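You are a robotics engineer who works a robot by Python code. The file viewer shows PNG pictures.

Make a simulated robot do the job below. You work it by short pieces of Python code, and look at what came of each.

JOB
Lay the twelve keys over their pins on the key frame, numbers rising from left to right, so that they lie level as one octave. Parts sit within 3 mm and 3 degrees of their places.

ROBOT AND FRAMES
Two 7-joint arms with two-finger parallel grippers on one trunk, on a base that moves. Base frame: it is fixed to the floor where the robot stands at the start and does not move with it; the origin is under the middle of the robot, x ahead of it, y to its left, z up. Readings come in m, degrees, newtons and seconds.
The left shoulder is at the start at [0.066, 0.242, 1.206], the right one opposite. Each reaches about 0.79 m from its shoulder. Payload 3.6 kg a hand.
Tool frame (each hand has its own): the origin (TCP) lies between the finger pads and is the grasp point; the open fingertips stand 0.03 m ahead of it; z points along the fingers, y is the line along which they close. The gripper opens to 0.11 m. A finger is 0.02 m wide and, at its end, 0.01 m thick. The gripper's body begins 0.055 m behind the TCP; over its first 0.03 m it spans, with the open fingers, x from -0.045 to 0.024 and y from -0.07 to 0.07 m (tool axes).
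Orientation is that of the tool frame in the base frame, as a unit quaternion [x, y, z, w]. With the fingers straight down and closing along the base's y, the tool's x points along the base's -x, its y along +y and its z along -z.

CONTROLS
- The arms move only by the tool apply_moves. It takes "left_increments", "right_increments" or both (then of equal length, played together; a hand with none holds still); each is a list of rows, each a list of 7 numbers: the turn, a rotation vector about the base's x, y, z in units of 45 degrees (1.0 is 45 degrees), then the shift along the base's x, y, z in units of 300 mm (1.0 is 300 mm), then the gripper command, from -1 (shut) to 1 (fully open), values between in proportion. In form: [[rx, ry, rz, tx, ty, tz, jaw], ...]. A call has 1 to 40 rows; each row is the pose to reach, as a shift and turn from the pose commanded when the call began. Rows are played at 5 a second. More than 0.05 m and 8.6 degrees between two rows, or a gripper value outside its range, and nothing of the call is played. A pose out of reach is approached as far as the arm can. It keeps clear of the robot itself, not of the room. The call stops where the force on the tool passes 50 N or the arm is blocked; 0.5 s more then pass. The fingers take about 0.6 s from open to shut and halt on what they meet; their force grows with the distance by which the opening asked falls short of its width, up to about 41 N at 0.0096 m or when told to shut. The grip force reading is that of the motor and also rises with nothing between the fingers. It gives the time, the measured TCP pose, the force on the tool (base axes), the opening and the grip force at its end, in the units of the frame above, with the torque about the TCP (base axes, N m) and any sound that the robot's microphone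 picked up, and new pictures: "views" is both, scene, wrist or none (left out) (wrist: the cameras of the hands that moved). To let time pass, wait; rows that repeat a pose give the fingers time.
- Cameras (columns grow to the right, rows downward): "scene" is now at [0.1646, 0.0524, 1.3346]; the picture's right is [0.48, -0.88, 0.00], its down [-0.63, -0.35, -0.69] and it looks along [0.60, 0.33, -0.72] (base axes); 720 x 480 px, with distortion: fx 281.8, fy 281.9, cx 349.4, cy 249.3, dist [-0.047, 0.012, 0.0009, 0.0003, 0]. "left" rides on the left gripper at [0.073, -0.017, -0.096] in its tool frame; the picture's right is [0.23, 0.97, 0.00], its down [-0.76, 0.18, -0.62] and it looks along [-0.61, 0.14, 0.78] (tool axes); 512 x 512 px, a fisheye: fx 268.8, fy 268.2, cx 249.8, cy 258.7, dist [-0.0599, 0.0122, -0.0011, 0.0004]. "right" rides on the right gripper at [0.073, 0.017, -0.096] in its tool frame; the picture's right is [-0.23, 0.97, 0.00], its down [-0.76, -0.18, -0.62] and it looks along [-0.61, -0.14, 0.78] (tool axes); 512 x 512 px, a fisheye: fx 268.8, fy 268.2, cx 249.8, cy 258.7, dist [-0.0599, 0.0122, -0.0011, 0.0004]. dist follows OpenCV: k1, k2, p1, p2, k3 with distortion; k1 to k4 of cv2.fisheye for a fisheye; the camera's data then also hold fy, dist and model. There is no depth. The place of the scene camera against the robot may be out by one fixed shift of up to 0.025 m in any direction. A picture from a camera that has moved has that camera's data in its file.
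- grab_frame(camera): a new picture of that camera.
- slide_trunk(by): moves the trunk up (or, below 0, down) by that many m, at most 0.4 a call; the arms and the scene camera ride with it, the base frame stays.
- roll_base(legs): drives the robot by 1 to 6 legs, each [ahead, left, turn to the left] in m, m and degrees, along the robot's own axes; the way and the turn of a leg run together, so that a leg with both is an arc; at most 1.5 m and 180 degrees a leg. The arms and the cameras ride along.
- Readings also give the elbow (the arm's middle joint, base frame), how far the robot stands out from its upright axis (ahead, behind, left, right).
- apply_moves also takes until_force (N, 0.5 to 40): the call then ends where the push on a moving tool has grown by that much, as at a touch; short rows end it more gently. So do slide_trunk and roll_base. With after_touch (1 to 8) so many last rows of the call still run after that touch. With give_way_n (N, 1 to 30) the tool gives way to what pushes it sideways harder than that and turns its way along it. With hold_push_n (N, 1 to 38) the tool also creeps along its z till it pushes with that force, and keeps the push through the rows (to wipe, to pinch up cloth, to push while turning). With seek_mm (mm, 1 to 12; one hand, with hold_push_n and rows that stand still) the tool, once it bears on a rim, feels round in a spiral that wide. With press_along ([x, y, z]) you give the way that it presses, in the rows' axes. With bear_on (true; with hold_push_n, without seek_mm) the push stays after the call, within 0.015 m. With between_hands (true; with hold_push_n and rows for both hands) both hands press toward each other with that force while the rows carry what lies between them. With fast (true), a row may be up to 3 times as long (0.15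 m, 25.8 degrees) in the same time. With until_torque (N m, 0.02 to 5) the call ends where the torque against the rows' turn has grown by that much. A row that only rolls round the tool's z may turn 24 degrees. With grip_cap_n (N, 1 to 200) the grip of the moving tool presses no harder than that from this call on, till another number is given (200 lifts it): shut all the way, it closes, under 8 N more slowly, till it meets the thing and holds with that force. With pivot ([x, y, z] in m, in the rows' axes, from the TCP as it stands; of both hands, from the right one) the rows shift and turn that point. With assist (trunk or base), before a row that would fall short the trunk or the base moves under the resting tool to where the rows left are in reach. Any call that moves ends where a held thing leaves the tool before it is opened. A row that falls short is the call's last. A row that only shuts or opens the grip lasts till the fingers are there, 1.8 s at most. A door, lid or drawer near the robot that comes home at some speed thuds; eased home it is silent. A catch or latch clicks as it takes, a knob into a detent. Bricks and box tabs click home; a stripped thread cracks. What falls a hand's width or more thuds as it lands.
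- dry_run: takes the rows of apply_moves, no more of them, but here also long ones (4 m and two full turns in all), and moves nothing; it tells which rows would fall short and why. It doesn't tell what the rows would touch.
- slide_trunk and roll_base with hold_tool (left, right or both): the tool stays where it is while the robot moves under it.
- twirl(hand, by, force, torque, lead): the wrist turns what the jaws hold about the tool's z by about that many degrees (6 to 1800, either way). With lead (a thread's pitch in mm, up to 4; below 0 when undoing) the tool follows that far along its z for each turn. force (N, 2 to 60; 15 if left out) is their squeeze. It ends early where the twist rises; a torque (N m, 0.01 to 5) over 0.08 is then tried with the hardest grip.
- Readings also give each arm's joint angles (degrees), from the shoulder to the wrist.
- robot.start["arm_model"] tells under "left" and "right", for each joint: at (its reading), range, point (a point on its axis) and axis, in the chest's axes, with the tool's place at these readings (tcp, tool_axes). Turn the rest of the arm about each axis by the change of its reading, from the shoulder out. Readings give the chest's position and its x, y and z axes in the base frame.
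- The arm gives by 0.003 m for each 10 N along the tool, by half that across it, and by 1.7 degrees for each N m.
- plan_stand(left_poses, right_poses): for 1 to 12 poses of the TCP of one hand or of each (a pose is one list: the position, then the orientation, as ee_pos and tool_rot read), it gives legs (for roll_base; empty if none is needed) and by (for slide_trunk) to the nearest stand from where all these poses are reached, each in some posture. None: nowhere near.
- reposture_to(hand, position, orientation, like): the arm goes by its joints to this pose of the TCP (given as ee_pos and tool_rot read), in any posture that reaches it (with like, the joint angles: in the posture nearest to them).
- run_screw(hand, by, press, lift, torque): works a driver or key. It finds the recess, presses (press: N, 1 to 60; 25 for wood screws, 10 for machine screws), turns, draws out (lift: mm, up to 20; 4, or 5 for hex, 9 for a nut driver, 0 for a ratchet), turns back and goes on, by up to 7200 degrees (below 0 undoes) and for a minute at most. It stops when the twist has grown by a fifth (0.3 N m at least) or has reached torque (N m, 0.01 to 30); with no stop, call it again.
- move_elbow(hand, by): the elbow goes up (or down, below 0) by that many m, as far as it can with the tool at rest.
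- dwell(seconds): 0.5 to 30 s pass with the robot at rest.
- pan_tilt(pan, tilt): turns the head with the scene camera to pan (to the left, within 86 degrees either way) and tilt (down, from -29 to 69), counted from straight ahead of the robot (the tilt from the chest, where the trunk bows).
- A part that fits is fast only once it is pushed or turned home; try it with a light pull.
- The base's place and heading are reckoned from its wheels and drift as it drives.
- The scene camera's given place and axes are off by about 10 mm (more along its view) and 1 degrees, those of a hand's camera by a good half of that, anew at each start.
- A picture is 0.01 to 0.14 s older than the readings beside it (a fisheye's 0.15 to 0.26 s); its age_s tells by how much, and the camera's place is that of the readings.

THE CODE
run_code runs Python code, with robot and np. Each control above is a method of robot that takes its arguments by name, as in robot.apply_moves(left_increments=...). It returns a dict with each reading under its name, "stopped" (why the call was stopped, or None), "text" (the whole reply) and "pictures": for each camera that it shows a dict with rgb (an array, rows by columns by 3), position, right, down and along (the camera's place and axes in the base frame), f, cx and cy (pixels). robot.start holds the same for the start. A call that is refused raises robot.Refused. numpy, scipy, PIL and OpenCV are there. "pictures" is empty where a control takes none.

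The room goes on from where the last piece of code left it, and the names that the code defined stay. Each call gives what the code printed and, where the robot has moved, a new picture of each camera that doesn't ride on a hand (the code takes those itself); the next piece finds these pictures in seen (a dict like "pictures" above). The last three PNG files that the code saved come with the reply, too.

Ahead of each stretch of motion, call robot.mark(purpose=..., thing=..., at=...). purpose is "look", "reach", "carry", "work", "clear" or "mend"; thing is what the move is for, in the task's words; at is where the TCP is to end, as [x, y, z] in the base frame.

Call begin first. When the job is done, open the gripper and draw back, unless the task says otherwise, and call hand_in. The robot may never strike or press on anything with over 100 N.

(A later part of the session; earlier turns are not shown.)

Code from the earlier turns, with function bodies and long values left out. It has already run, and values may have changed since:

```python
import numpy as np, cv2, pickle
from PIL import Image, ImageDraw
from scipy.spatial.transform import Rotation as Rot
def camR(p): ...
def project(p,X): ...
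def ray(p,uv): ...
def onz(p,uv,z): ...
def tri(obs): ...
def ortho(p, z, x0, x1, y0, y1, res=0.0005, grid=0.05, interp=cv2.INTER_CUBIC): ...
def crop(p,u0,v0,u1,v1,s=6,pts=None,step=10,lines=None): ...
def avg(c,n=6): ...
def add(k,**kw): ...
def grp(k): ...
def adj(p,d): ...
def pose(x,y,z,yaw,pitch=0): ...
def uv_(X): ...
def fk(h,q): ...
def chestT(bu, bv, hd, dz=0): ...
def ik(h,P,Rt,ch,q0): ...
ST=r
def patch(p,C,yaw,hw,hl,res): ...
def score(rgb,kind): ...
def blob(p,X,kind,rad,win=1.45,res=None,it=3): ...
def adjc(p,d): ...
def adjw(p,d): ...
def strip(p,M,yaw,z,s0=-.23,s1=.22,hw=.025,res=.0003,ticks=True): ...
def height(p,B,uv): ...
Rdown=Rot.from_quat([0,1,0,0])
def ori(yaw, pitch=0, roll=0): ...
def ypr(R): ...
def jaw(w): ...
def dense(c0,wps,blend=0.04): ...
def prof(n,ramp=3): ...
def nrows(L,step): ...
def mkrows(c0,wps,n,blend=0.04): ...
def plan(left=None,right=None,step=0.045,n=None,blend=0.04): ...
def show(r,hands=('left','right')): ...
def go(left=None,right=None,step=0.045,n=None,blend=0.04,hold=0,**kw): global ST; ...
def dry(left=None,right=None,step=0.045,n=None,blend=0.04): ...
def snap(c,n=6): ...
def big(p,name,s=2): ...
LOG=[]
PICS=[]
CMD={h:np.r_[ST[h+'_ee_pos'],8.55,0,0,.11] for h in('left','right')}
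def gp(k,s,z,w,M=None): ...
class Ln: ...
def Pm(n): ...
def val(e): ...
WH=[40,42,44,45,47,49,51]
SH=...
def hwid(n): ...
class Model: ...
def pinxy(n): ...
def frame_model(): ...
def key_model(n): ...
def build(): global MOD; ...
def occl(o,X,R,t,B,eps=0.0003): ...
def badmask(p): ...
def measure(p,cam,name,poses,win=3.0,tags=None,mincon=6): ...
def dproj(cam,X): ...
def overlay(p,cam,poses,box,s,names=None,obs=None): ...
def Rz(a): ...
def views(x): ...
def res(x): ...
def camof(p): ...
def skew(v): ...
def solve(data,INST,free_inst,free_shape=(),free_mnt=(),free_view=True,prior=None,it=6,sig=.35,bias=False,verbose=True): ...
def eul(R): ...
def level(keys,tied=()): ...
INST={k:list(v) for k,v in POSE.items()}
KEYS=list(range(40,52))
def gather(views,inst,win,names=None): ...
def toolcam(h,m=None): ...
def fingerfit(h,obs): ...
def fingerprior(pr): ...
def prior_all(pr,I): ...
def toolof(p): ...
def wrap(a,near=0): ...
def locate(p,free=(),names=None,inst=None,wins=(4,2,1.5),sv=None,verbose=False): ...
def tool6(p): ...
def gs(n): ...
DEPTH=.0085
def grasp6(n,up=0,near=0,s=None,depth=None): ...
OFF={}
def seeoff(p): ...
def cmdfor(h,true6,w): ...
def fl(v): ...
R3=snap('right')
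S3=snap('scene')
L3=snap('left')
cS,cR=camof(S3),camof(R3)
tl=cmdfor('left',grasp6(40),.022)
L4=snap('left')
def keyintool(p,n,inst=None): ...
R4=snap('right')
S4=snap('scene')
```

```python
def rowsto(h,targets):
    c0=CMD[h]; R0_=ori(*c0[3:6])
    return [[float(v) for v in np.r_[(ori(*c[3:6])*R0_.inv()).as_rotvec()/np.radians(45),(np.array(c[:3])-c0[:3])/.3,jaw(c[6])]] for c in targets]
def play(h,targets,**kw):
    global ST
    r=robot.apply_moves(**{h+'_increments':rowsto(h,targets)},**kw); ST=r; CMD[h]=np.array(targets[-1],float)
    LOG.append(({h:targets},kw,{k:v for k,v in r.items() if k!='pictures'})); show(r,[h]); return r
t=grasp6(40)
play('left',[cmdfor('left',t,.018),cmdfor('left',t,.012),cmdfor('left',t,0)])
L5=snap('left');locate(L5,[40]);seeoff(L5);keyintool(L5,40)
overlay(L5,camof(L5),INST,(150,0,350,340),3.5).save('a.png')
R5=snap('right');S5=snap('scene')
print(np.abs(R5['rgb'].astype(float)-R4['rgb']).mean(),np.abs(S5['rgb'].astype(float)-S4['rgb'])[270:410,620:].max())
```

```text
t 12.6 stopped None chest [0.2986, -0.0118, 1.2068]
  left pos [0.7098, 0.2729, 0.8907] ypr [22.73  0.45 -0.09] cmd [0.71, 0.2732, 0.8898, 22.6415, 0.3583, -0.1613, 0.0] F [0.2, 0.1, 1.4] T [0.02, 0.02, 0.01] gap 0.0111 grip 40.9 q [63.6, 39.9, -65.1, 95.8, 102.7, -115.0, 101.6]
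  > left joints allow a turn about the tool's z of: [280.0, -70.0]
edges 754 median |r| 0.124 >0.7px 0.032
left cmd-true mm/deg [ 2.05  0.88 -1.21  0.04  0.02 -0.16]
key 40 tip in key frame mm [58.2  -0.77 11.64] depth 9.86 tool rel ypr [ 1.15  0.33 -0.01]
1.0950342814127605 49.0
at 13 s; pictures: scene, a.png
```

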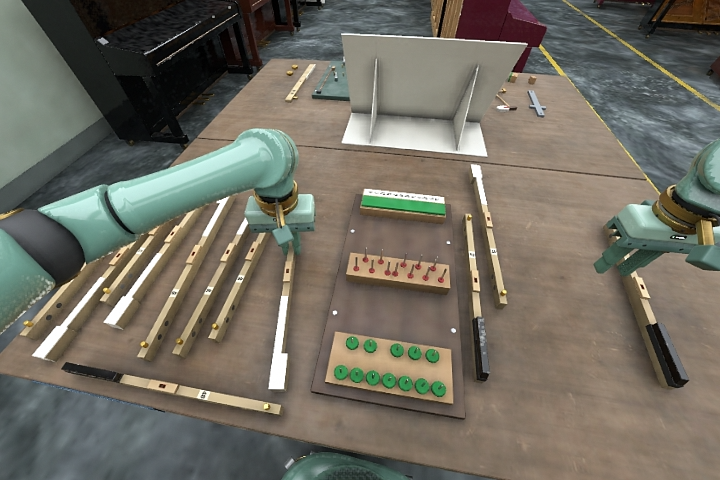

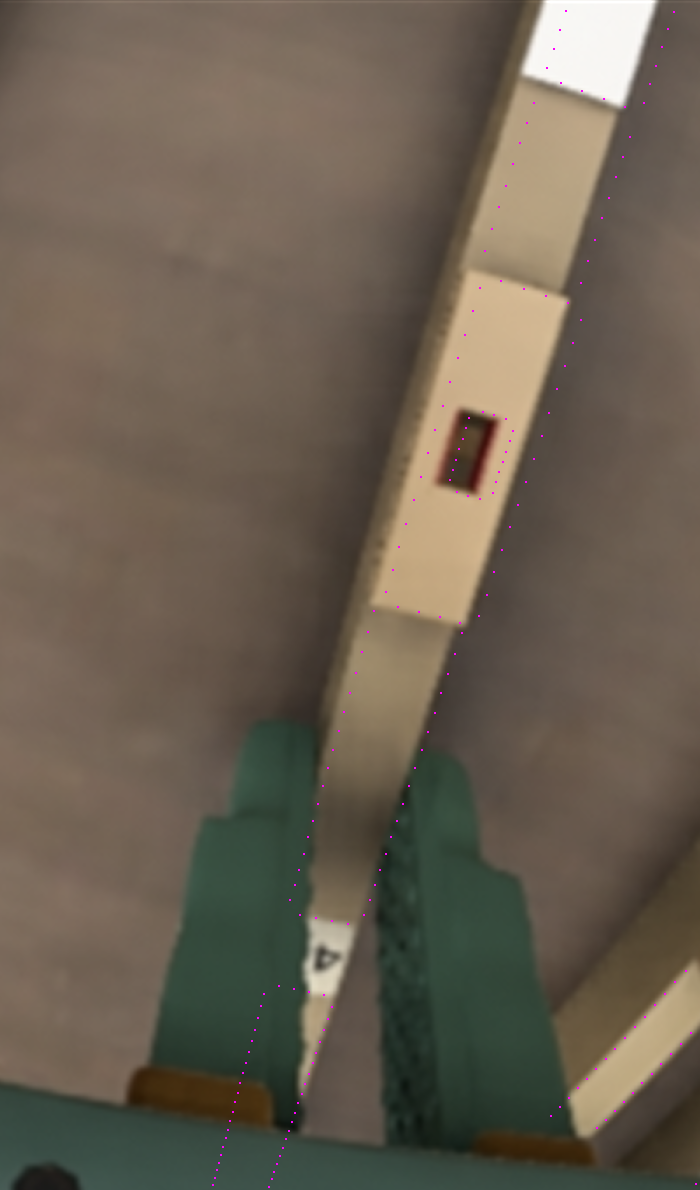

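```python
lib7=r'''
HELD={}   # hand: (number, R, t) of the key in the tool frame
def nominal_hold(n,depth=None):
    R=Rdown.as_matrix().T; tip=np.array([gs(n),0,SH['h']/1000-(DEPTH if depth is None else depth)])
    return R,np.array([0,0,.03])-R@tip
def fithold(p,n,init=None,wins=(5,3,2,1.5),verbose=True):
    h=p['cam']; R0_,t0=init or (HELD[h][1:] if h in HELD and HELD[h][0]==n else nominal_hold(n))
    Rt,tt=toolof(p); I={n:[Rt@R0_,Rt@t0+tt]}; cam=camof(p)
    def prior(pr,I_):
        Rk,tk=I_[n]; ax=Rk[:,0]
        pr(float(Rk[:,2]@Rt[:,1]),{(('I',n),j):np.cross(Rk[:,2],Rt[:,1])[j] for j in range(3)},np.radians(.15))
    for win in wins:
        o=measure(p,cam,n,I,win,tags=None); 
        sd=solve([(p,n,o)],I,[n],free_view=False,prior=prior,verbose=False)
    Rk,tk=I[n]; HELD[h]=(n,Rt.T@Rk,Rt.T@(tk-tt)); p['hold']=HELD[h]; p['ho']=o
    if verbose:
        print('held edges',len(o['i']),'med',np.median(np.abs(o['r'])).round(3),'>.7',np.mean(np.abs(o['r'])>.7).round(2),'sd',(sd[('I',n)]*([57.3]*3+[1000]*3)).round(2),end=' '); keyintool(p,n,I)
    return I
def heldpose(p):
    n,R,t=p['hold']; Rt,tt=toolof(p); return [Rt@R,Rt@t+tt]
'''
open('/workdir/lib7.py','w').write(lib7); exec(lib7)
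locate(L5,names=[k for k in INST if k!=40]); seeoff(L5)
I=fithold(L5,40); print(I[40][1].round(4),eul(I[40][0]).round(2))
overlay(L5,camof(L5),I,(200,0,350,320),4,obs=[L5['ho']]).save('a.png')
# key height from the foot of a side
cam=camof(R4); m=onz(cam,(139.5,221),.8766); a=onz(cam,(116.5,119.8),.8706); INST[41]=[Rz(np.degrees(np.arctan2(*(m-a)[1::-1]))),np.r_[m[:2],.8491]]
locate(R5,[41]); seeoff(R5); print(INST[41][1].round(4),eul(INST[41][0]).round(2))
def side(p,n,y,s0,s1,z0=-.008,z1=.034,res=.0001,inst=None):
    R,t=(inst or INST)[n]; s=np.arange(s0,s1,res); z=np.arange(z1,z0,-res)
    X=np.stack(np.broadcast_arrays(s[None,:],y,z[:,None]),-1)@R.T+t; uv=project(camof(p),X).astype(np.float32)
    im=cv2.remap(p['rgb'],uv[...,0],uv[...,1],cv2.INTER_CUBIC)
    for zz_ in range(int(z0*1000),int(z1*1000),2):
        v=int((z1-zz_/1000)/res); cv2.line(im,(0,v),(10,v),(255,255,0),1); cv2.putText(im,str(zz_),(12,v+4),0,.4,(255,255,0),1)
    return im
Image.fromarray(np.vstack([side(R5,47,.0059,.07,.2),side(L3,46,.0058,-.04,.09),side(R5,41,.0058,-.1,.03)])).save('b.png')
```

```text
edges 737 median |r| 0.122 >0.7px 0.026
left cmd-true mm/deg [ 2.05  0.88 -1.22  0.04  0.02 -0.15]
held edges 112 med 0.241 >.7 0.04 sd [0.14 0.17 0.04 0.07 0.07 0.16] key 40 tip in key frame mm [58.09  0.16 11.57] depth 9.93 tool rel ypr [0.35 0.23 0.  ]
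[0.6545 0.2503 0.8494] [ 2.225e+01  1.000e-01 -1.000e-02]
edges 366 median |r| 0.091 >0.7px 0.003
right cmd-true mm/deg [ 2.01 -2.22  1.49  0.04 -0.26 -0.34]
[ 0.8512 -0.3641  0.8492] [5.31 0.   0.  ]
at 13 s; pictures: a.png, b.png
```

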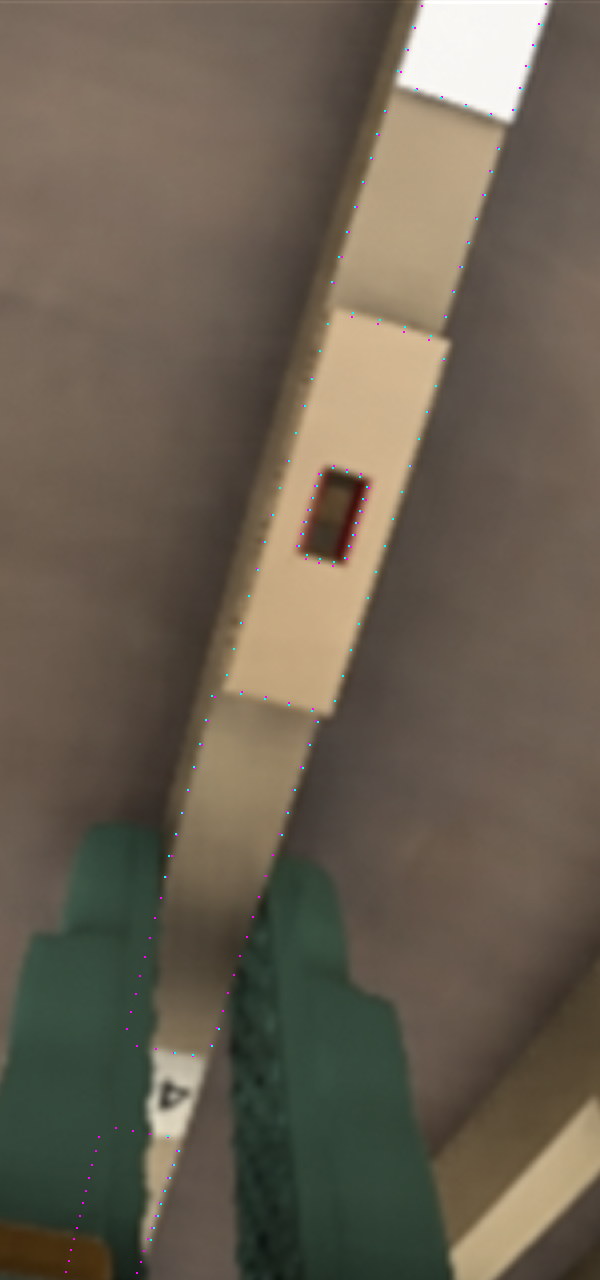

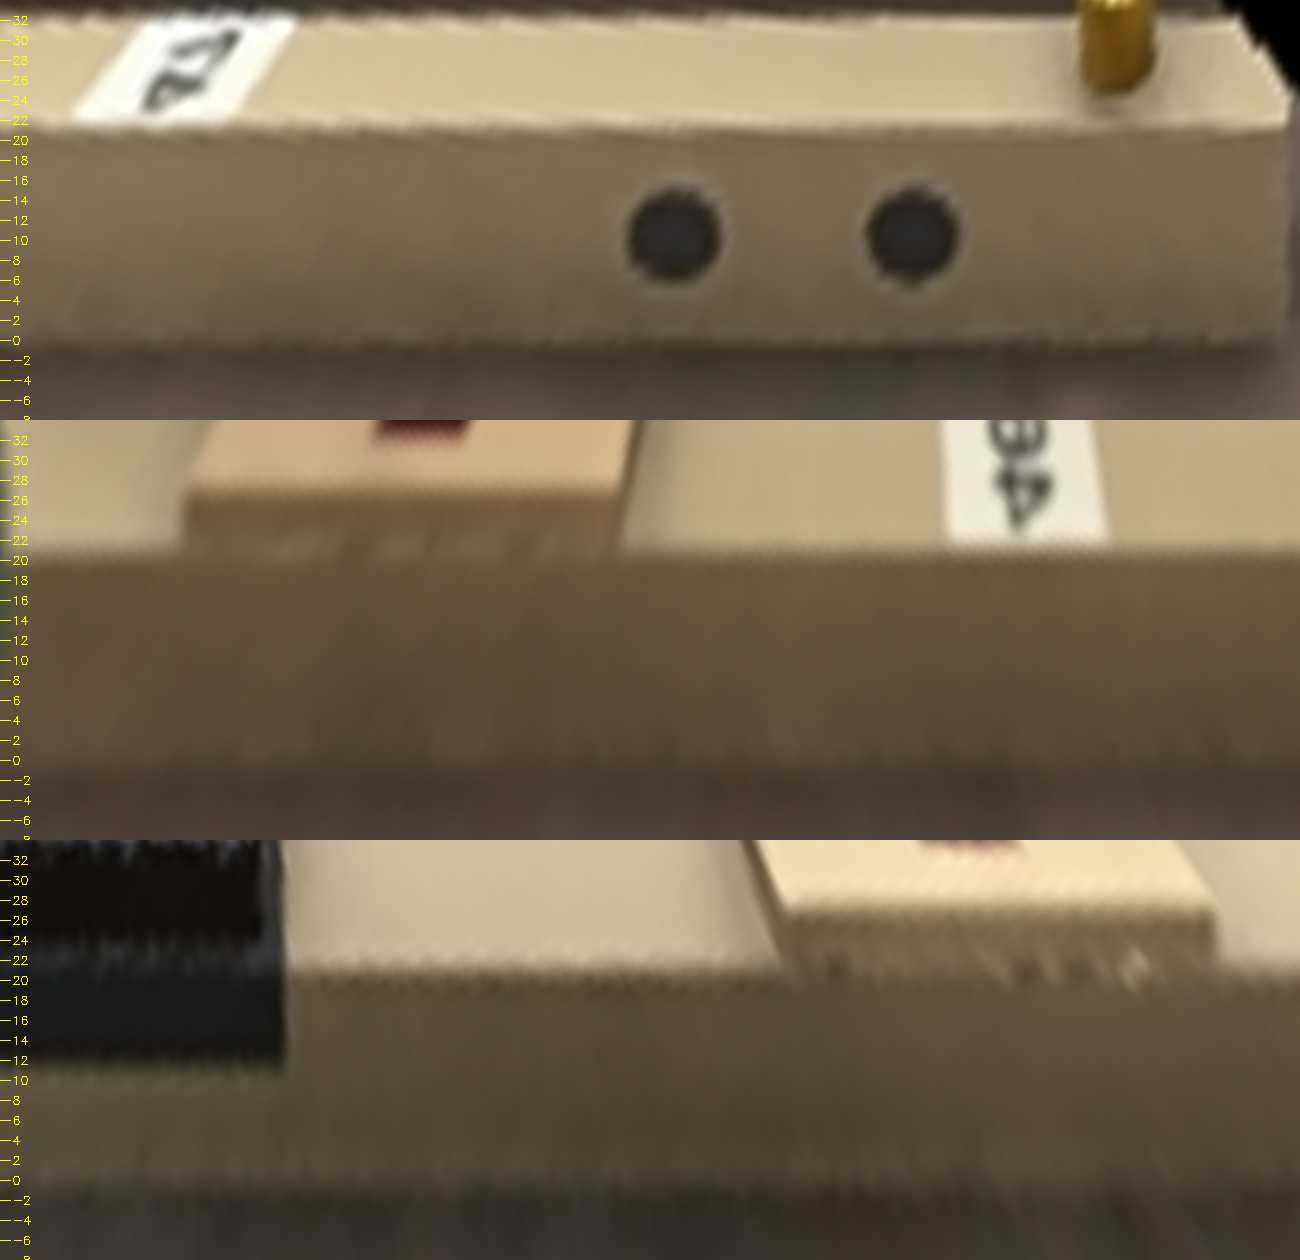

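```python
SH['h']=22.0
for k in KEYS: INST[k][1]=INST[k][1]-[0,0,.0005]
HELD.pop('left'); fithold(L5,40)
lib8=r'''
PITCH=1.5
def seat(n,z=0,pitch=0,dx=0,dy=0,dyaw=0):
    RF,tF=INST['F']; (bx,by),_=pinxy(n)
    return [RF@Rz(dyaw)@Rot.from_euler('y',-pitch,degrees=True).as_matrix(),tF+RF@np.array([val(bx)+dx,val(by)+dy,z])/1000]
def place6(h,z,pitch=None,hold=None,**kw):
    n,Rh,th=hold or HELD[h]; Rk,tk=seat(n,z,PITCH if pitch is None else pitch,**kw)
    Rt=Rk@Rh.T; return np.r_[tk-Rt@th,ypr(Rot.from_matrix(Rt))]
def report(n,pose,tag=''):
    RF,tF=INST['F']; R=RF.T@pose[0]; t=RF.T@(pose[1]-tF)*1000; (bx,by),(gx,gy)=pinxy(n); b=np.array([val(bx),val(by),0]); g=np.array([val(gx),val(gy),0])
    eb=t-b; ef=t+R@(g-b)-g; ek=t+R@[199-b[0],0,0]-[199,b[1],0]
    print(tag,n,'balance',eb.round(2),'front',ef.round(2),'back',ek.round(2),'ypr',eul(R).round(2)); return eb,ef,ek
def others(n): return [k for k in INST if k!=n]
def look(h,n,scene=True):
    """where the held key is against its pins"""
    p=snap(h); p['dv']=np.zeros(6); fithold(p,n,verbose=False); INST[n]=heldpose(p)
    locate(p,names=['F'],wins=(5,3,2,1.5)); I=fithold(p,n); INST[n]=I[n]; seeoff(p)
    for _,k,o in p['data']: print('  frame edges',len(o['i']),'dv',(p['dv']*([57.3]*3+[1000]*3)).round(2))
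    p['err']=report(n,INST[n],'hand cam'); p['keypose']=list(INST[n])
    if scene:
        s=snap('scene'); s['dv']=np.zeros(6); locate(s,names=['F'],wins=(3,2,1.5)); J={k:list(v) for k,v in INST.items()}; R0_,t0=INST[n]
        def prior(pr,I_):
            R,t=I_[n]; rv=Rot.from_matrix(R@R0_.T).as_rotvec(); ax=R0_[:,0]
            pr(float(rv@ax),{(('I',n),j):ax[j] for j in range(3)},.001); ay=R0_[:,1]; pr(float(rv@ay),{(('I',n),j):ay[j] for j in range(3)},.002)
            pr(t[2]-t0[2],{(('I',n),5):1},.0002)
        for win in(2.5,1.5):
            o=measure(s,camof(s),n,J,win); solve([(s,n,o)],J,[n],free_view=False,prior=prior,verbose=False)
        s['err']=report(n,J[n],f'scene({len(o["i"])})'); p['scene']=s
    return p
'''
open('/workdir/lib8.py','w').write(lib8); exec(lib8)
th=cmdfor('left',place6('left',46),0); up=list(CMD['left']+[0,0,.075,0,0,0,0])
print(th); dry(left=[up,th],step=.03)
robot.mark(purpose='carry',thing='key 40',at=fl(th))
go(left=[up,th],step=.03,hold=1)
p=look('left',40)
overlay(p,camof(p),INST,(0,0,512,340),3,names=['F',40]).save('a.png')
overlay(p['scene'],camof(p['scene']),INST,(290,180,480,430),5,names=['F',40]).save('b.png')
```

```text
held edges 112 med 0.241 >.7 0.04 sd [0.14 0.17 0.04 0.07 0.07 0.16] key 40 tip in key frame mm [58.09  0.16 12.07] depth 9.93 tool rel ypr [0.35 0.23 0.  ]
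[np.float64(0.7557723372179014), np.float64(0.14392177514403856), np.float64(0.9764623948109581), np.float64(12.078771029735586), np.float64(1.7556978279197575), np.float64(-0.1632357759437511), np.float64(0.0)]
10 rows: every row is in reach
t 15.0 stopped None chest [0.2992, -0.0128, 1.2082]
  left pos [0.7562, 0.1421, 0.9774] ypr [12.29  1.94 -0.21] cmd [0.7558, 0.1439, 0.9765, 12.0788, 1.7557, -0.1632, 0.0] F [-0.3, 0.1, -0.3] T [0.04, -0.05, 0.0] gap 0.0111 grip 41.1 q [78.4, 19.9, -69.7, 86.5, 113.5, -125.6, 109.0]
  > left joints allow a turn about the tool's z of: [300.0, -70.0]
edges 307 median |r| 0.098 >0.7px 0.003
held edges 108 med 0.288 >.7 0.07 sd [0.14 0.17 0.04 0.07 0.07 0.16] key 40 tip in key frame mm [58.05  0.19 12.07] depth 9.93 tool rel ypr [ 0.29  0.25 -0.  ]
left cmd-true mm/deg [ 1.77 -1.39 -1.71 -0.04 -0.21  0.16]
  frame edges 307 dv [ 0.03 -0.03 -0.1  -2.39  1.    0.22]
hand cam 40 balance [ 0.96  1.77 46.27] front [ 1.05  1.33 40.99] back [ 0.87  2.26 52.23] ypr [ 0.14  1.72 -0.31]
edges 553 median |r| 0.091 >0.7px 0.016
scene(196) 40 balance [ 1.360e+00 -3.000e-02  4.621e+01] front [ 1.45 -0.81 41.13] back [ 1.27  0.85 51.93] ypr [ 0.25  1.65 -0.31]
at 15 s; pictures: scene, a.png, b.png
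```

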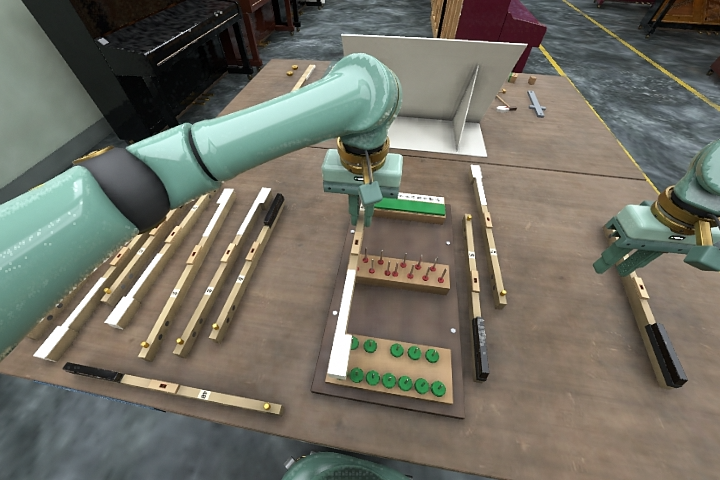

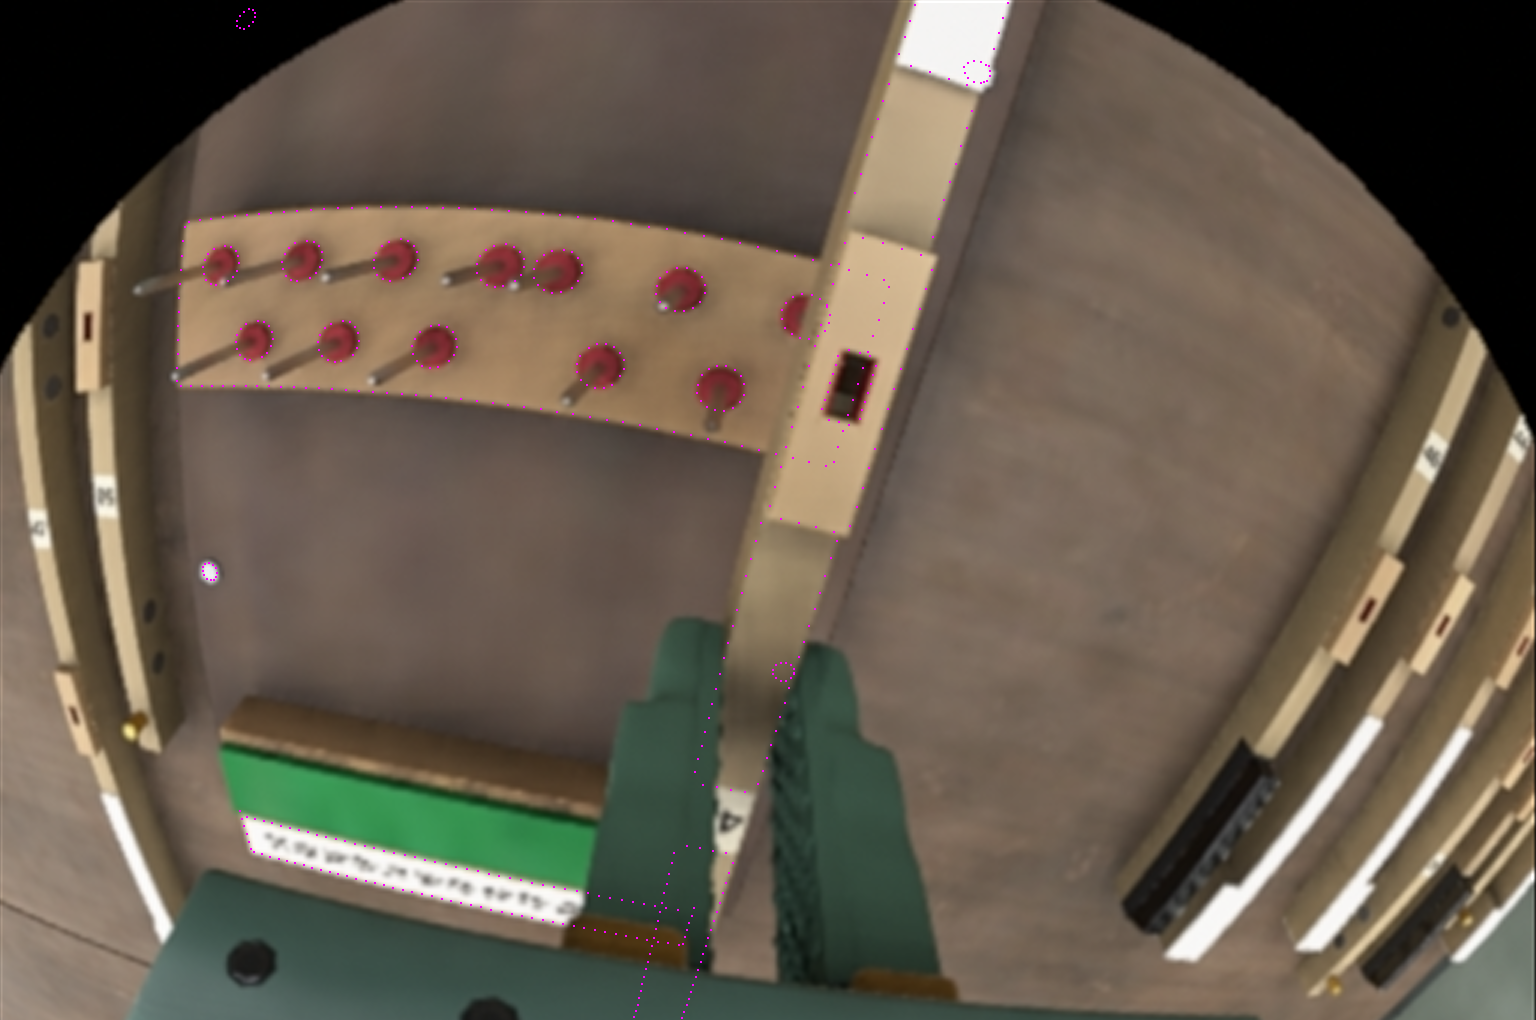

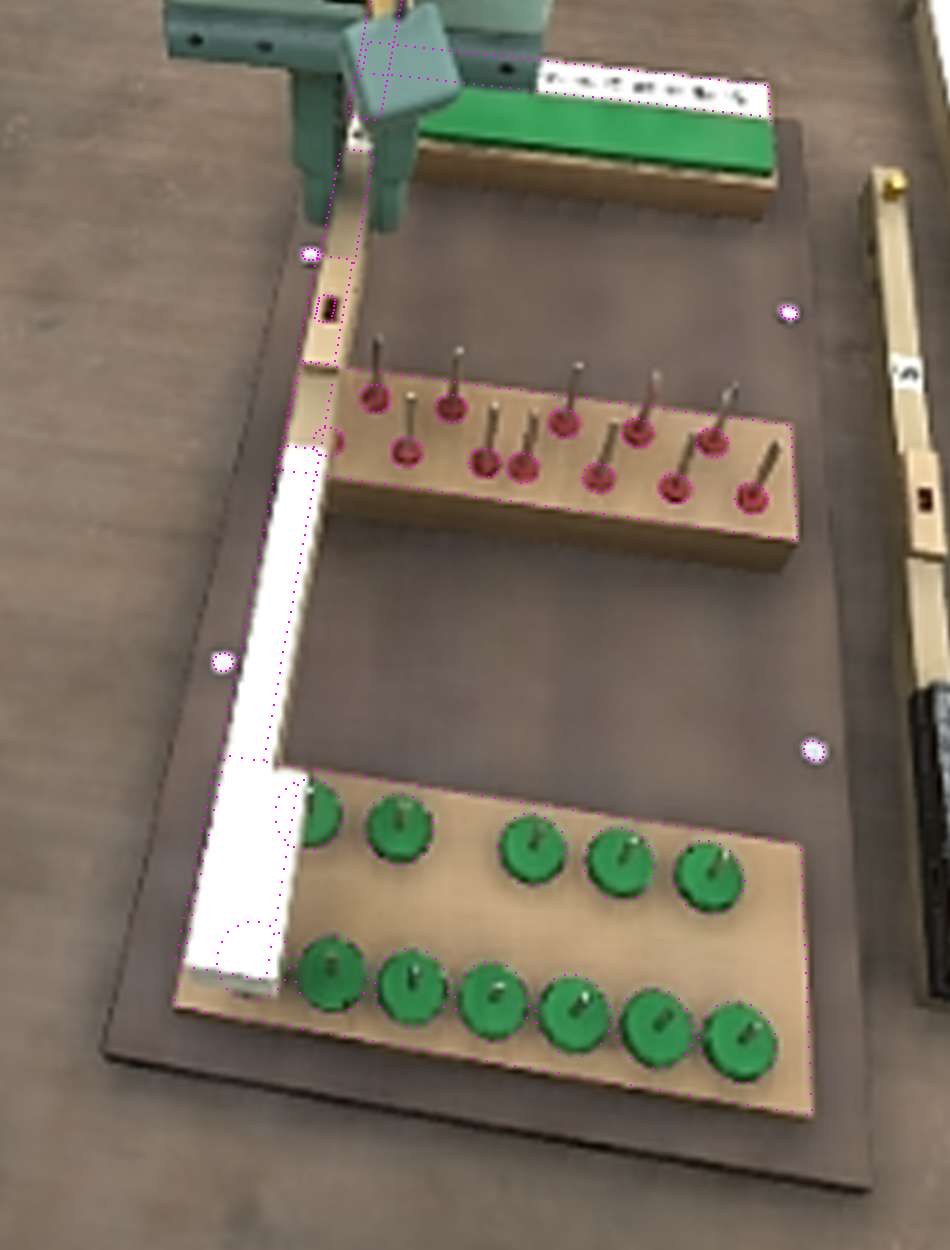

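```python
ST=robot.dwell(seconds=0.8); show(ST,['left'])
p=look('left',40)
```

```text
t 15.8 stopped None chest [0.2991, -0.0126, 1.2082]
  left pos [0.756, 0.1424, 0.9774] ypr [12.29  1.94 -0.21] cmd [0.7558, 0.1439, 0.9765, 12.0788, 1.7557, -0.1632, 0.0] F [0.0, -0.4, -0.8] T [0.0, 0.0, 0.0] gap 0.0111 grip 40.9 q [78.4, 19.9, -69.7, 86.6, 113.5, -125.6, 109.0]
edges 313 median |r| 0.095 >0.7px 0.006
held edges 104 med 0.258 >.7 0.1 sd [0.14 0.16 0.04 0.07 0.07 0.15] key 40 tip in key frame mm [58.02  0.17 12.21] depth 9.79 tool rel ypr [ 0.24  0.42 -0.  ]
left cmd-true mm/deg [ 1.14 -0.23 -1.5  -0.05 -0.23  0.19]
  frame edges 313 dv [ 0.03 -0.04 -0.1  -1.6  -0.53 -0.  ]
hand cam 40 balance [ 1.35  0.45 46.09] front [ 1.43 -0.17 41.28] back [ 1.27  1.15 51.51] ypr [ 0.2   1.56 -0.34]
edges 554 median |r| 0.092 >0.7px 0.005
scene(192) 40 balance [ 1.05  0.1  46.07] front [ 1.14 -0.71 41.42] back [ 0.98  1.02 51.33] ypr [ 0.26  1.51 -0.34]
at 16 s; pictures: scene
```

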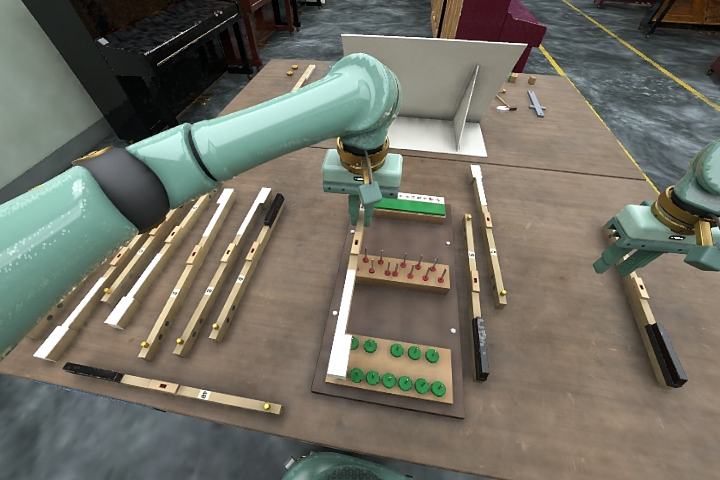

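```python
lib9=r'''
def fuse(p,wb=.35,wf=.5):
    h=p['cam']; n=p['hold'][0]; R,t=p['keypose']; RF=INST['F'][0]
    if 'scene' in p:
        eb,ef,_=p['err']; sb_,sf,_=p['scene']['err']; db=(sb_-eb)*[wb,wb,0]; df=(sf[1]-ef[1])*wf; L=177.3 if n in WH else 153.2
        R=Rz(np.degrees((db[1]-df)/L))@R; t=t+RF@db/1000
    Rt,tt=toolof(p); HELD[h]=(n,Rt.T@R,Rt.T@(t-tt)); INST[n]=[R,t]; return report(n,[R,t],'fused')
def lower(h,zs,hold=2,pitch=None,**kw):
    T=[cmdfor(h,place6(h,z,pitch),0) for z in zs]
    return play(h,T+[T[-1]]*hold,**kw)
'''
open('/workdir/lib9.py','w').write(lib9); exec(lib9)
fuse(p)
robot.mark(purpose='carry',thing='key 40',at=fl(place6('left',38)))
lower('left',[44,40,38])
p=look('left',40); fuse(p)
```

```text
fused 40 balance [ 1.24  0.33 46.09] front [ 1.33 -0.44 41.28] back [ 1.17  1.19 51.51] ypr [ 0.25  1.56 -0.34]
t 16.8 stopped None chest [0.2991, -0.0126, 1.2082]
  left pos [0.7547, 0.1438, 0.9683] ypr [11.59  1.98  0.26] cmd [0.7548, 0.1429, 0.9683, 11.8271, 1.6958, 0.1749, 0.0] F [0.6, -0.4, -0.6] T [0.0, -0.05, -0.02] gap 0.0111 grip 41.4 q [77.5, 20.0, -70.1, 86.8, 112.4, -125.2, 108.4]
  > left joints allow a turn about the tool's z of: [290.0, -70.0]
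edges 272 median |r| 0.101 >0.7px 0.004
held edges 102 med 0.261 >.7 0.06 sd [0.14 0.16 0.04 0.07 0.07 0.15] key 40 tip in key frame mm [58.01  0.15 12.22] depth 9.78 tool rel ypr [ 0.21  0.41 -0.01]
left cmd-true mm/deg [ 2.44 -1.46 -1.34  0.18 -0.18 -0.01]
  frame edges 272 dv [-0.06  0.01 -0.11 -1.11 -0.07 -0.22]
hand cam 40 balance [-0.94  1.95 37.86] front [-0.9   2.74 33.32] back [-1.01  1.06 42.94] ypr [-0.26  1.46  0.2 ]
edges 556 median |r| 0.095 >0.7px 0.005
scene(198) 40 balance [-1.2   1.66 37.92] front [-1.16  2.2  33.45] back [-1.27  1.04 42.92] ypr [-0.18  1.44  0.2 ]
fused 40 balance [-1.03  1.85 37.86] front [-0.99  2.47 33.32] back [-1.1   1.14 42.94] ypr [-0.2   1.46  0.2 ]
at 17 s; pictures: scene
```

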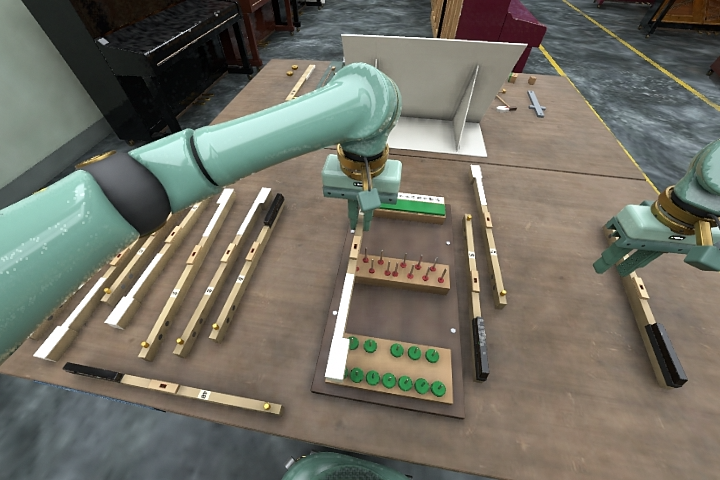

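```python
def jac(h,st):
    q=np.array(st[h+'_joint angles']); Rc=np.array(st['chest axes']).T; a,b,_=fk(h,q); J=np.zeros((6,7))
    for i in range(7):
        d=q.copy(); d[i]+=.01; a2,b2,_=fk(h,d); J[:3,i]=Rc@(a2-a)/.01*1000; J[3:,i]=Rc@np.degrees(Rot.from_matrix(b2@b.T).as_rotvec())/.01
    return J
def err6(p):
    R,t=toolof(p); return np.r_[(t-p['cmd'][:3])*1000,np.degrees((Rot.from_matrix(R)*ori(*p['cmd'][3:6]).inv()).as_rotvec())]
def rd6(p):
    st=p['st'];h=p['cam']; return np.r_[(np.array(st[h+'_ee_pos'])-p['cmd'][:3])*1000,np.degrees((Rot.from_quat(st[h+'_tool_rot'])*ori(*p['cmd'][3:6]).inv()).as_rotvec())]
def fk6(p):
    st=p['st'];h=p['cam']; a,b,_=fk(h,st[h+'_joint angles']); Rc=np.array(st['chest axes']).T; u,_,vt=np.linalg.svd(Rc@b)
    return np.r_[(Rc@a+st['chest position']-p['cmd'][:3])*1000,np.degrees((Rot.from_matrix(u@vt)*ori(*p['cmd'][3:6]).inv()).as_rotvec())]
np.set_printoptions(suppress=True,linewidth=200)
ps=[q for q in PICS if q['cam']=='left' and 'dv' in q]
qp=np.array(robot.start['left_joint angles'])
for q in ps:
    qq=np.array(q['st']['left_joint angles']); print(q['id'],q['st']['time'],'dq',(qq-qp).round(1)); qp=qq
    print('   true',err6(q).round(2),'\n   read',rd6(q).round(2),'\n   fk  ',fk6(q).round(2))
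print(jac('left',ST).round(2))
```

```text
0 7.9 dq [ -4.  -38.3 -16.8  -6.8 -36.8  26.5  21.1]
   true [-1.28  0.19  0.55  0.2  -0.   -0.05] 
   read [-1.03  1.3   1.1   0.11  0.02 -0.04] 
   fk   [-0.23  0.32  1.59  0.14 -0.07 -0.02]
3 10.5 dq [-13.2  -1.7   3.   -3.1 -16.    8.7  -9.2]
   true [-2.65  0.16  0.33  0.04  0.32 -0.23] 
   read [-1.24  0.21 -1.27  0.07  0.09 -0.1 ] 
   fk   [-1.66  0.43 -0.5   0.05  0.24 -0.15]
8 10.5 dq [0. 0. 0. 0. 0. 0. 0.]
   true [-2.66  0.16  0.34  0.04  0.32 -0.23] 
   read [-1.24  0.21 -1.27  0.07  0.09 -0.1 ] 
   fk   [-1.66  0.43 -0.5   0.05  0.24 -0.15]
9 11.7 dq [-3.6 -1.1  0.4 -2.2 -5.7  3.8 -3.7]
   true [-2.75  0.81  2.51  0.01  0.39 -0.27] 
   read [-3.14  1.04  0.79 -0.08  0.3  -0.18] 
   fk   [-1.28  0.63 -0.04  0.    0.24 -0.26]
12 12.6 dq [-0.2 -0.3 -0.2  0.  -0.8  0.3  0.5]
   true [-2.05 -0.88  1.22  0.13  0.08 -0.04] 
   read [-0.23 -0.33  0.89  0.1  -0.06  0.09] 
   fk   [-1.07 -0.63 -0.23  0.25  0.05  0.02]
15 15.0 dq [ 14.8 -20.   -4.6  -9.3  10.8 -10.6   7.4]
   true [-1.77  1.39  1.71 -0.11 -0.24  0.04] 
   read [ 0.43 -1.82  0.94 -0.01 -0.19  0.21] 
   fk   [ 0.94 -1.68  0.65 -0.04 -0.26  0.15]
17 15.8 dq [0.  0.  0.  0.1 0.  0.  0. ]
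   true [-1.14  0.23  1.5  -0.13 -0.26  0.05] 
   read [ 0.23 -1.52  0.94 -0.01 -0.19  0.21] 
   fk   [ 0.61 -1.87  0.86 -0.06 -0.3   0.06]
19 16.8 dq [-0.9  0.1 -0.4  0.2 -1.1  0.4 -0.6]
   true [-2.44  1.46  1.34  0.04 -0.18 -0.18] 
   read [-0.07  0.93 -0.02  0.14 -0.26 -0.24] 
   fk   [-0.63  0.18  0.17  0.13 -0.23 -0.11]
[[ 4.1   1.2   2.43 -2.49 -2.59 -0.33  0.  ]
 [ 0.61  9.14 -0.79 -3.61 -1.97 -2.85 -0.  ]
 [ 7.92 -0.92  5.1   1.79 -0.11 -0.04  0.  ]
 [ 0.15  0.34 -0.82 -0.16 -0.59 -0.88 -0.03]
 [-0.99  0.05 -0.47 -0.35  0.78  0.1  -0.01]
 [-0.    0.94  0.32 -0.92 -0.19  0.47  1.  ]]
at 17 s; pictures: none, as the robot has not moved
```

```python
o1=np.array([1.14,-.23,-1.5,-.05,-.23,.19])/([1000]*3+[1]*3)
OFF['left']=.75*OFF['left']+.25*o1
lower('left',[37.5,37])
p=look('left',40); fuse(p); print(err6(p).round(2),rd6(p).round(2),fk6(p).round(2))
```

```text
t 17.7 stopped None chest [0.2991, -0.0126, 1.2082]
  left pos [0.7543, 0.142, 0.9675] ypr [11.59  1.98  0.26] cmd [0.7557, 0.1419, 0.9675, 11.9722, 1.7204, 0.0274, 0.0] F [0.2, -0.3, -1.1] T [0.0, -0.02, 0.0] gap 0.0111 grip 40.5 q [77.4, 19.6, -70.1, 86.4, 112.1, -125.1, 108.3]
  > left joints allow a turn about the tool's z of: [290.0, -70.0]
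edges 270 median |r| 0.102 >0.7px 0.019
held edges 106 med 0.279 >.7 0.06 sd [0.14 0.17 0.04 0.07 0.07 0.16] key 40 tip in key frame mm [58.06  0.15 12.12] depth 9.88 tool rel ypr [ 0.21  0.24 -0.01]
left cmd-true mm/deg [ 2.65 -0.44 -0.86  0.36 -0.23 -0.17]
  frame edges 270 dv [ 0.01  0.01 -0.07 -0.49  0.84  0.03]
hand cam 40 balance [-0.57 -0.1  36.37] front [-0.51  0.77 31.07] back [-0.66 -1.08 42.3 ] ypr [-0.28  1.71  0.21]
edges 550 median |r| 0.089 >0.7px 0.005
scene(191) 40 balance [-0.62 -0.45 36.41] front [-0.57  0.36 31.23] back [-0.71 -1.35 42.2 ] ypr [-0.26  1.67  0.21]
fused 40 balance [-0.59 -0.22 36.37] front [-0.53  0.57 31.07] back [-0.68 -1.11 42.3 ] ypr [-0.25  1.71  0.21]
[-2.65  0.44  0.86  0.21 -0.19 -0.35] [-1.43  0.09  0.05  0.28 -0.21 -0.38] [-0.75 -0.83 -0.07  0.28 -0.18 -0.25]
at 18 s; pictures: scene
```

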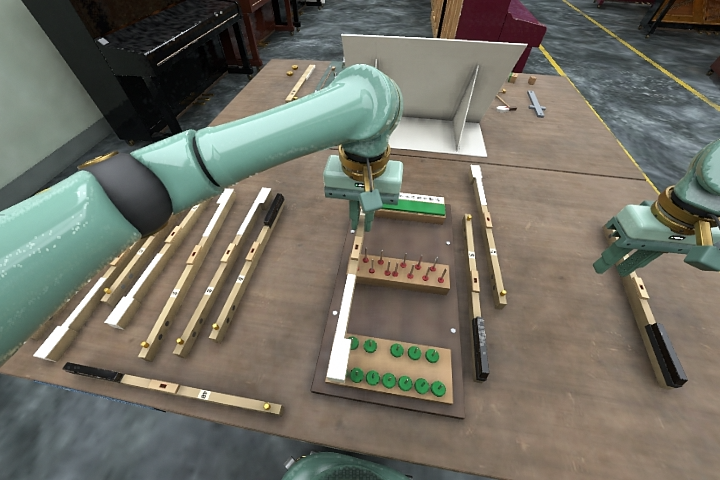

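```python
def down(h,dz,n,hold=2,d=(0,0,0,0,0),**kw):
    """straight down by dz mm; d: corrections (x,y mm in the frame's axes, yaw, pitch, roll) spread over the way"""
    c=CMD[h].copy(); D=np.r_[INST['F'][0]@np.array([d[0],d[1],-dz])/1000,d[2:],0]
    T=[c+D*f for f in (prof(n,2) if n>2 else np.arange(1,n+1)/n)]
    return play(h,T+[T[-1]]*hold,**kw)
robot.mark(purpose='carry',thing='key 40',at=fl(place6('left',15)))
down('left',21,6,until_force=3)
p=look('left',40); fuse(p); print(err6(p).round(2),rd6(p).round(2),fk6(p).round(2))
crop(p,220,60,340,200,7).save('a.png')
```

```text
t 19.0 stopped stopped in row 4 (left hand): the force on the tool changed by as much as was asked; the commanded pose now lies on the row's line, as far along as the tool got chest [0.2992, -0.0125, 1.2082]
  left pos [0.7545, 0.1414, 0.9613] ypr [11.59  2.    0.37] cmd [0.7557, 0.1419, 0.9465, 11.9722, 1.7204, 0.0274, 0.0] F [1.3, 1.0, -1.4] T [0.07, -0.06, -0.04] gap 0.0111 grip 41.5 q [76.6, 19.4, -70.2, 86.1, 110.8, -124.3, 107.5]
  > left joints allow a turn about the tool's z of: [290.0, -70.0]
  > stopped in row 4 (left hand): the force on the tool changed by as much as was asked; the commanded pose now lies on the row's line, as far along as the tool got
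edges 265 median |r| 0.112 >0.7px 0.011
held edges 108 med 0.317 >.7 0.07 sd [0.14 0.17 0.05 0.07 0.07 0.17] key 40 tip in key frame mm [58.07  0.15 12.09] depth 9.91 tool rel ypr [ 0.19  0.25 -0.01]
left cmd-true mm/deg [  2.28  -0.15 -15.1    0.44  -0.28  -0.19]
  frame edges 265 dv [-0.03 -0.04 -0.04 -1.13 -1.02  0.7 ]
hand cam 40 balance [-0.24 -0.38 29.6 ] front [-0.18  0.68 24.15] back [-0.34 -1.57 35.69] ypr [-0.34  1.75  0.23]
edges 557 median |r| 0.101 >0.7px 0.005
scene(201) 40 balance [-0.28 -0.72 29.6 ] front [-0.22  0.33 24.34] back [-0.37 -1.91 35.47] ypr [-0.34  1.69  0.24]
fused 40 balance [-0.25 -0.5  29.6 ] front [-0.19  0.51 24.15] back [-0.35 -1.63 35.69] ypr [-0.33  1.75  0.23]
[-2.28  0.15 15.1   0.25 -0.23 -0.43] [-1.23 -0.51 14.85  0.39 -0.2  -0.38] [-0.65 -1.67 13.76  0.31 -0.18 -0.37]
at 19 s; pictures: scene, a.png
```

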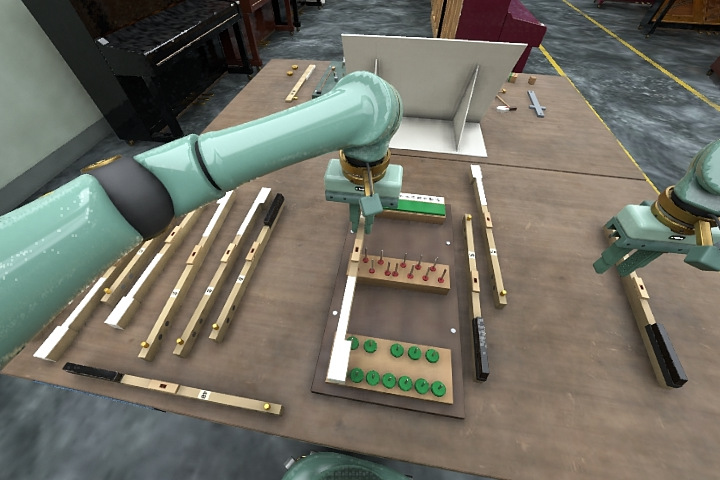

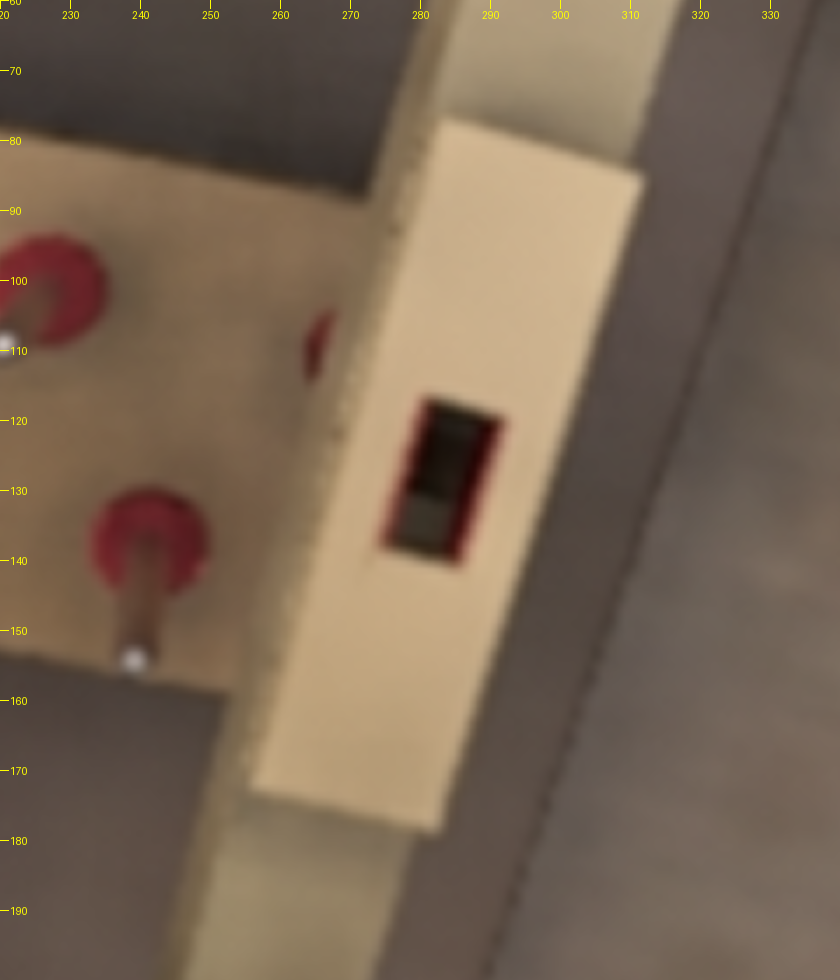

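```python
CMD['left'][2]=0.9610
down('left',14.5,5,d=(.4,.75,.33,0,-.1),until_force=5)
p=look('left',40); fuse(p); print(err6(p).round(2),rd6(p).round(2),fk6(p).round(2))
crop(p,220,60,340,200,7).save('a.png'); crop(p['scene'],310,330,390,400,10).save('b.png')
```

```text
t 20.6 stopped None chest [0.299, -0.0124, 1.2082]
  left pos [0.7561, 0.1419, 0.9472] ypr [12.06  1.87  0.26] cmd [0.756, 0.1427, 0.9465, 12.3022, 1.7204, -0.0726, 0.0] F [0.1, 0.9, -1.2] T [0.02, 0.02, -0.11] gap 0.0111 grip 40.8 q [74.9, 19.3, -70.0, 85.2, 108.3, -122.6, 106.1]
  > left joints allow a turn about the tool's z of: [290.0, -70.0]
edges 234 median |r| 0.139 >0.7px 0.026
held edges 108 med 0.213 >.7 0.06 sd [0.14 0.16 0.04 0.07 0.07 0.15] key 40 tip in key frame mm [58.04  0.11 12.16] depth 9.84 tool rel ypr [0.17 0.38 0.03]
left cmd-true mm/deg [ 1.64 -0.29 -0.93  0.23 -0.   -0.03]
  frame edges 234 dv [-0.13  0.14 -0.05  0.09  0.29 -0.38]
hand cam 40 balance [ 0.61 -0.34 15.81] front [ 0.67 -0.99 11.66] back [ 0.55  0.4  20.49] ypr [ 0.21  1.35 -0.06]
edges 565 median |r| 0.094 >0.7px 0.009
scene(203) 40 balance [ 0.35 -0.85 15.85] front [ 0.42 -1.55 11.73] back [ 0.29 -0.06 20.47] ypr [ 0.23  1.33 -0.06]
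fused 40 balance [ 0.52 -0.51 15.81] front [ 0.59 -1.27 11.66] back [ 0.46  0.33 20.49] ypr [ 0.24  1.35 -0.06]
[-1.64  0.29  0.93  0.03  0.   -0.23] [ 0.13 -0.83  0.7   0.36 -0.08 -0.24] [ 0.1  -1.04 -0.19  0.19 -0.08 -0.06]
at 21 s; pictures: scene, a.png, b.png
```

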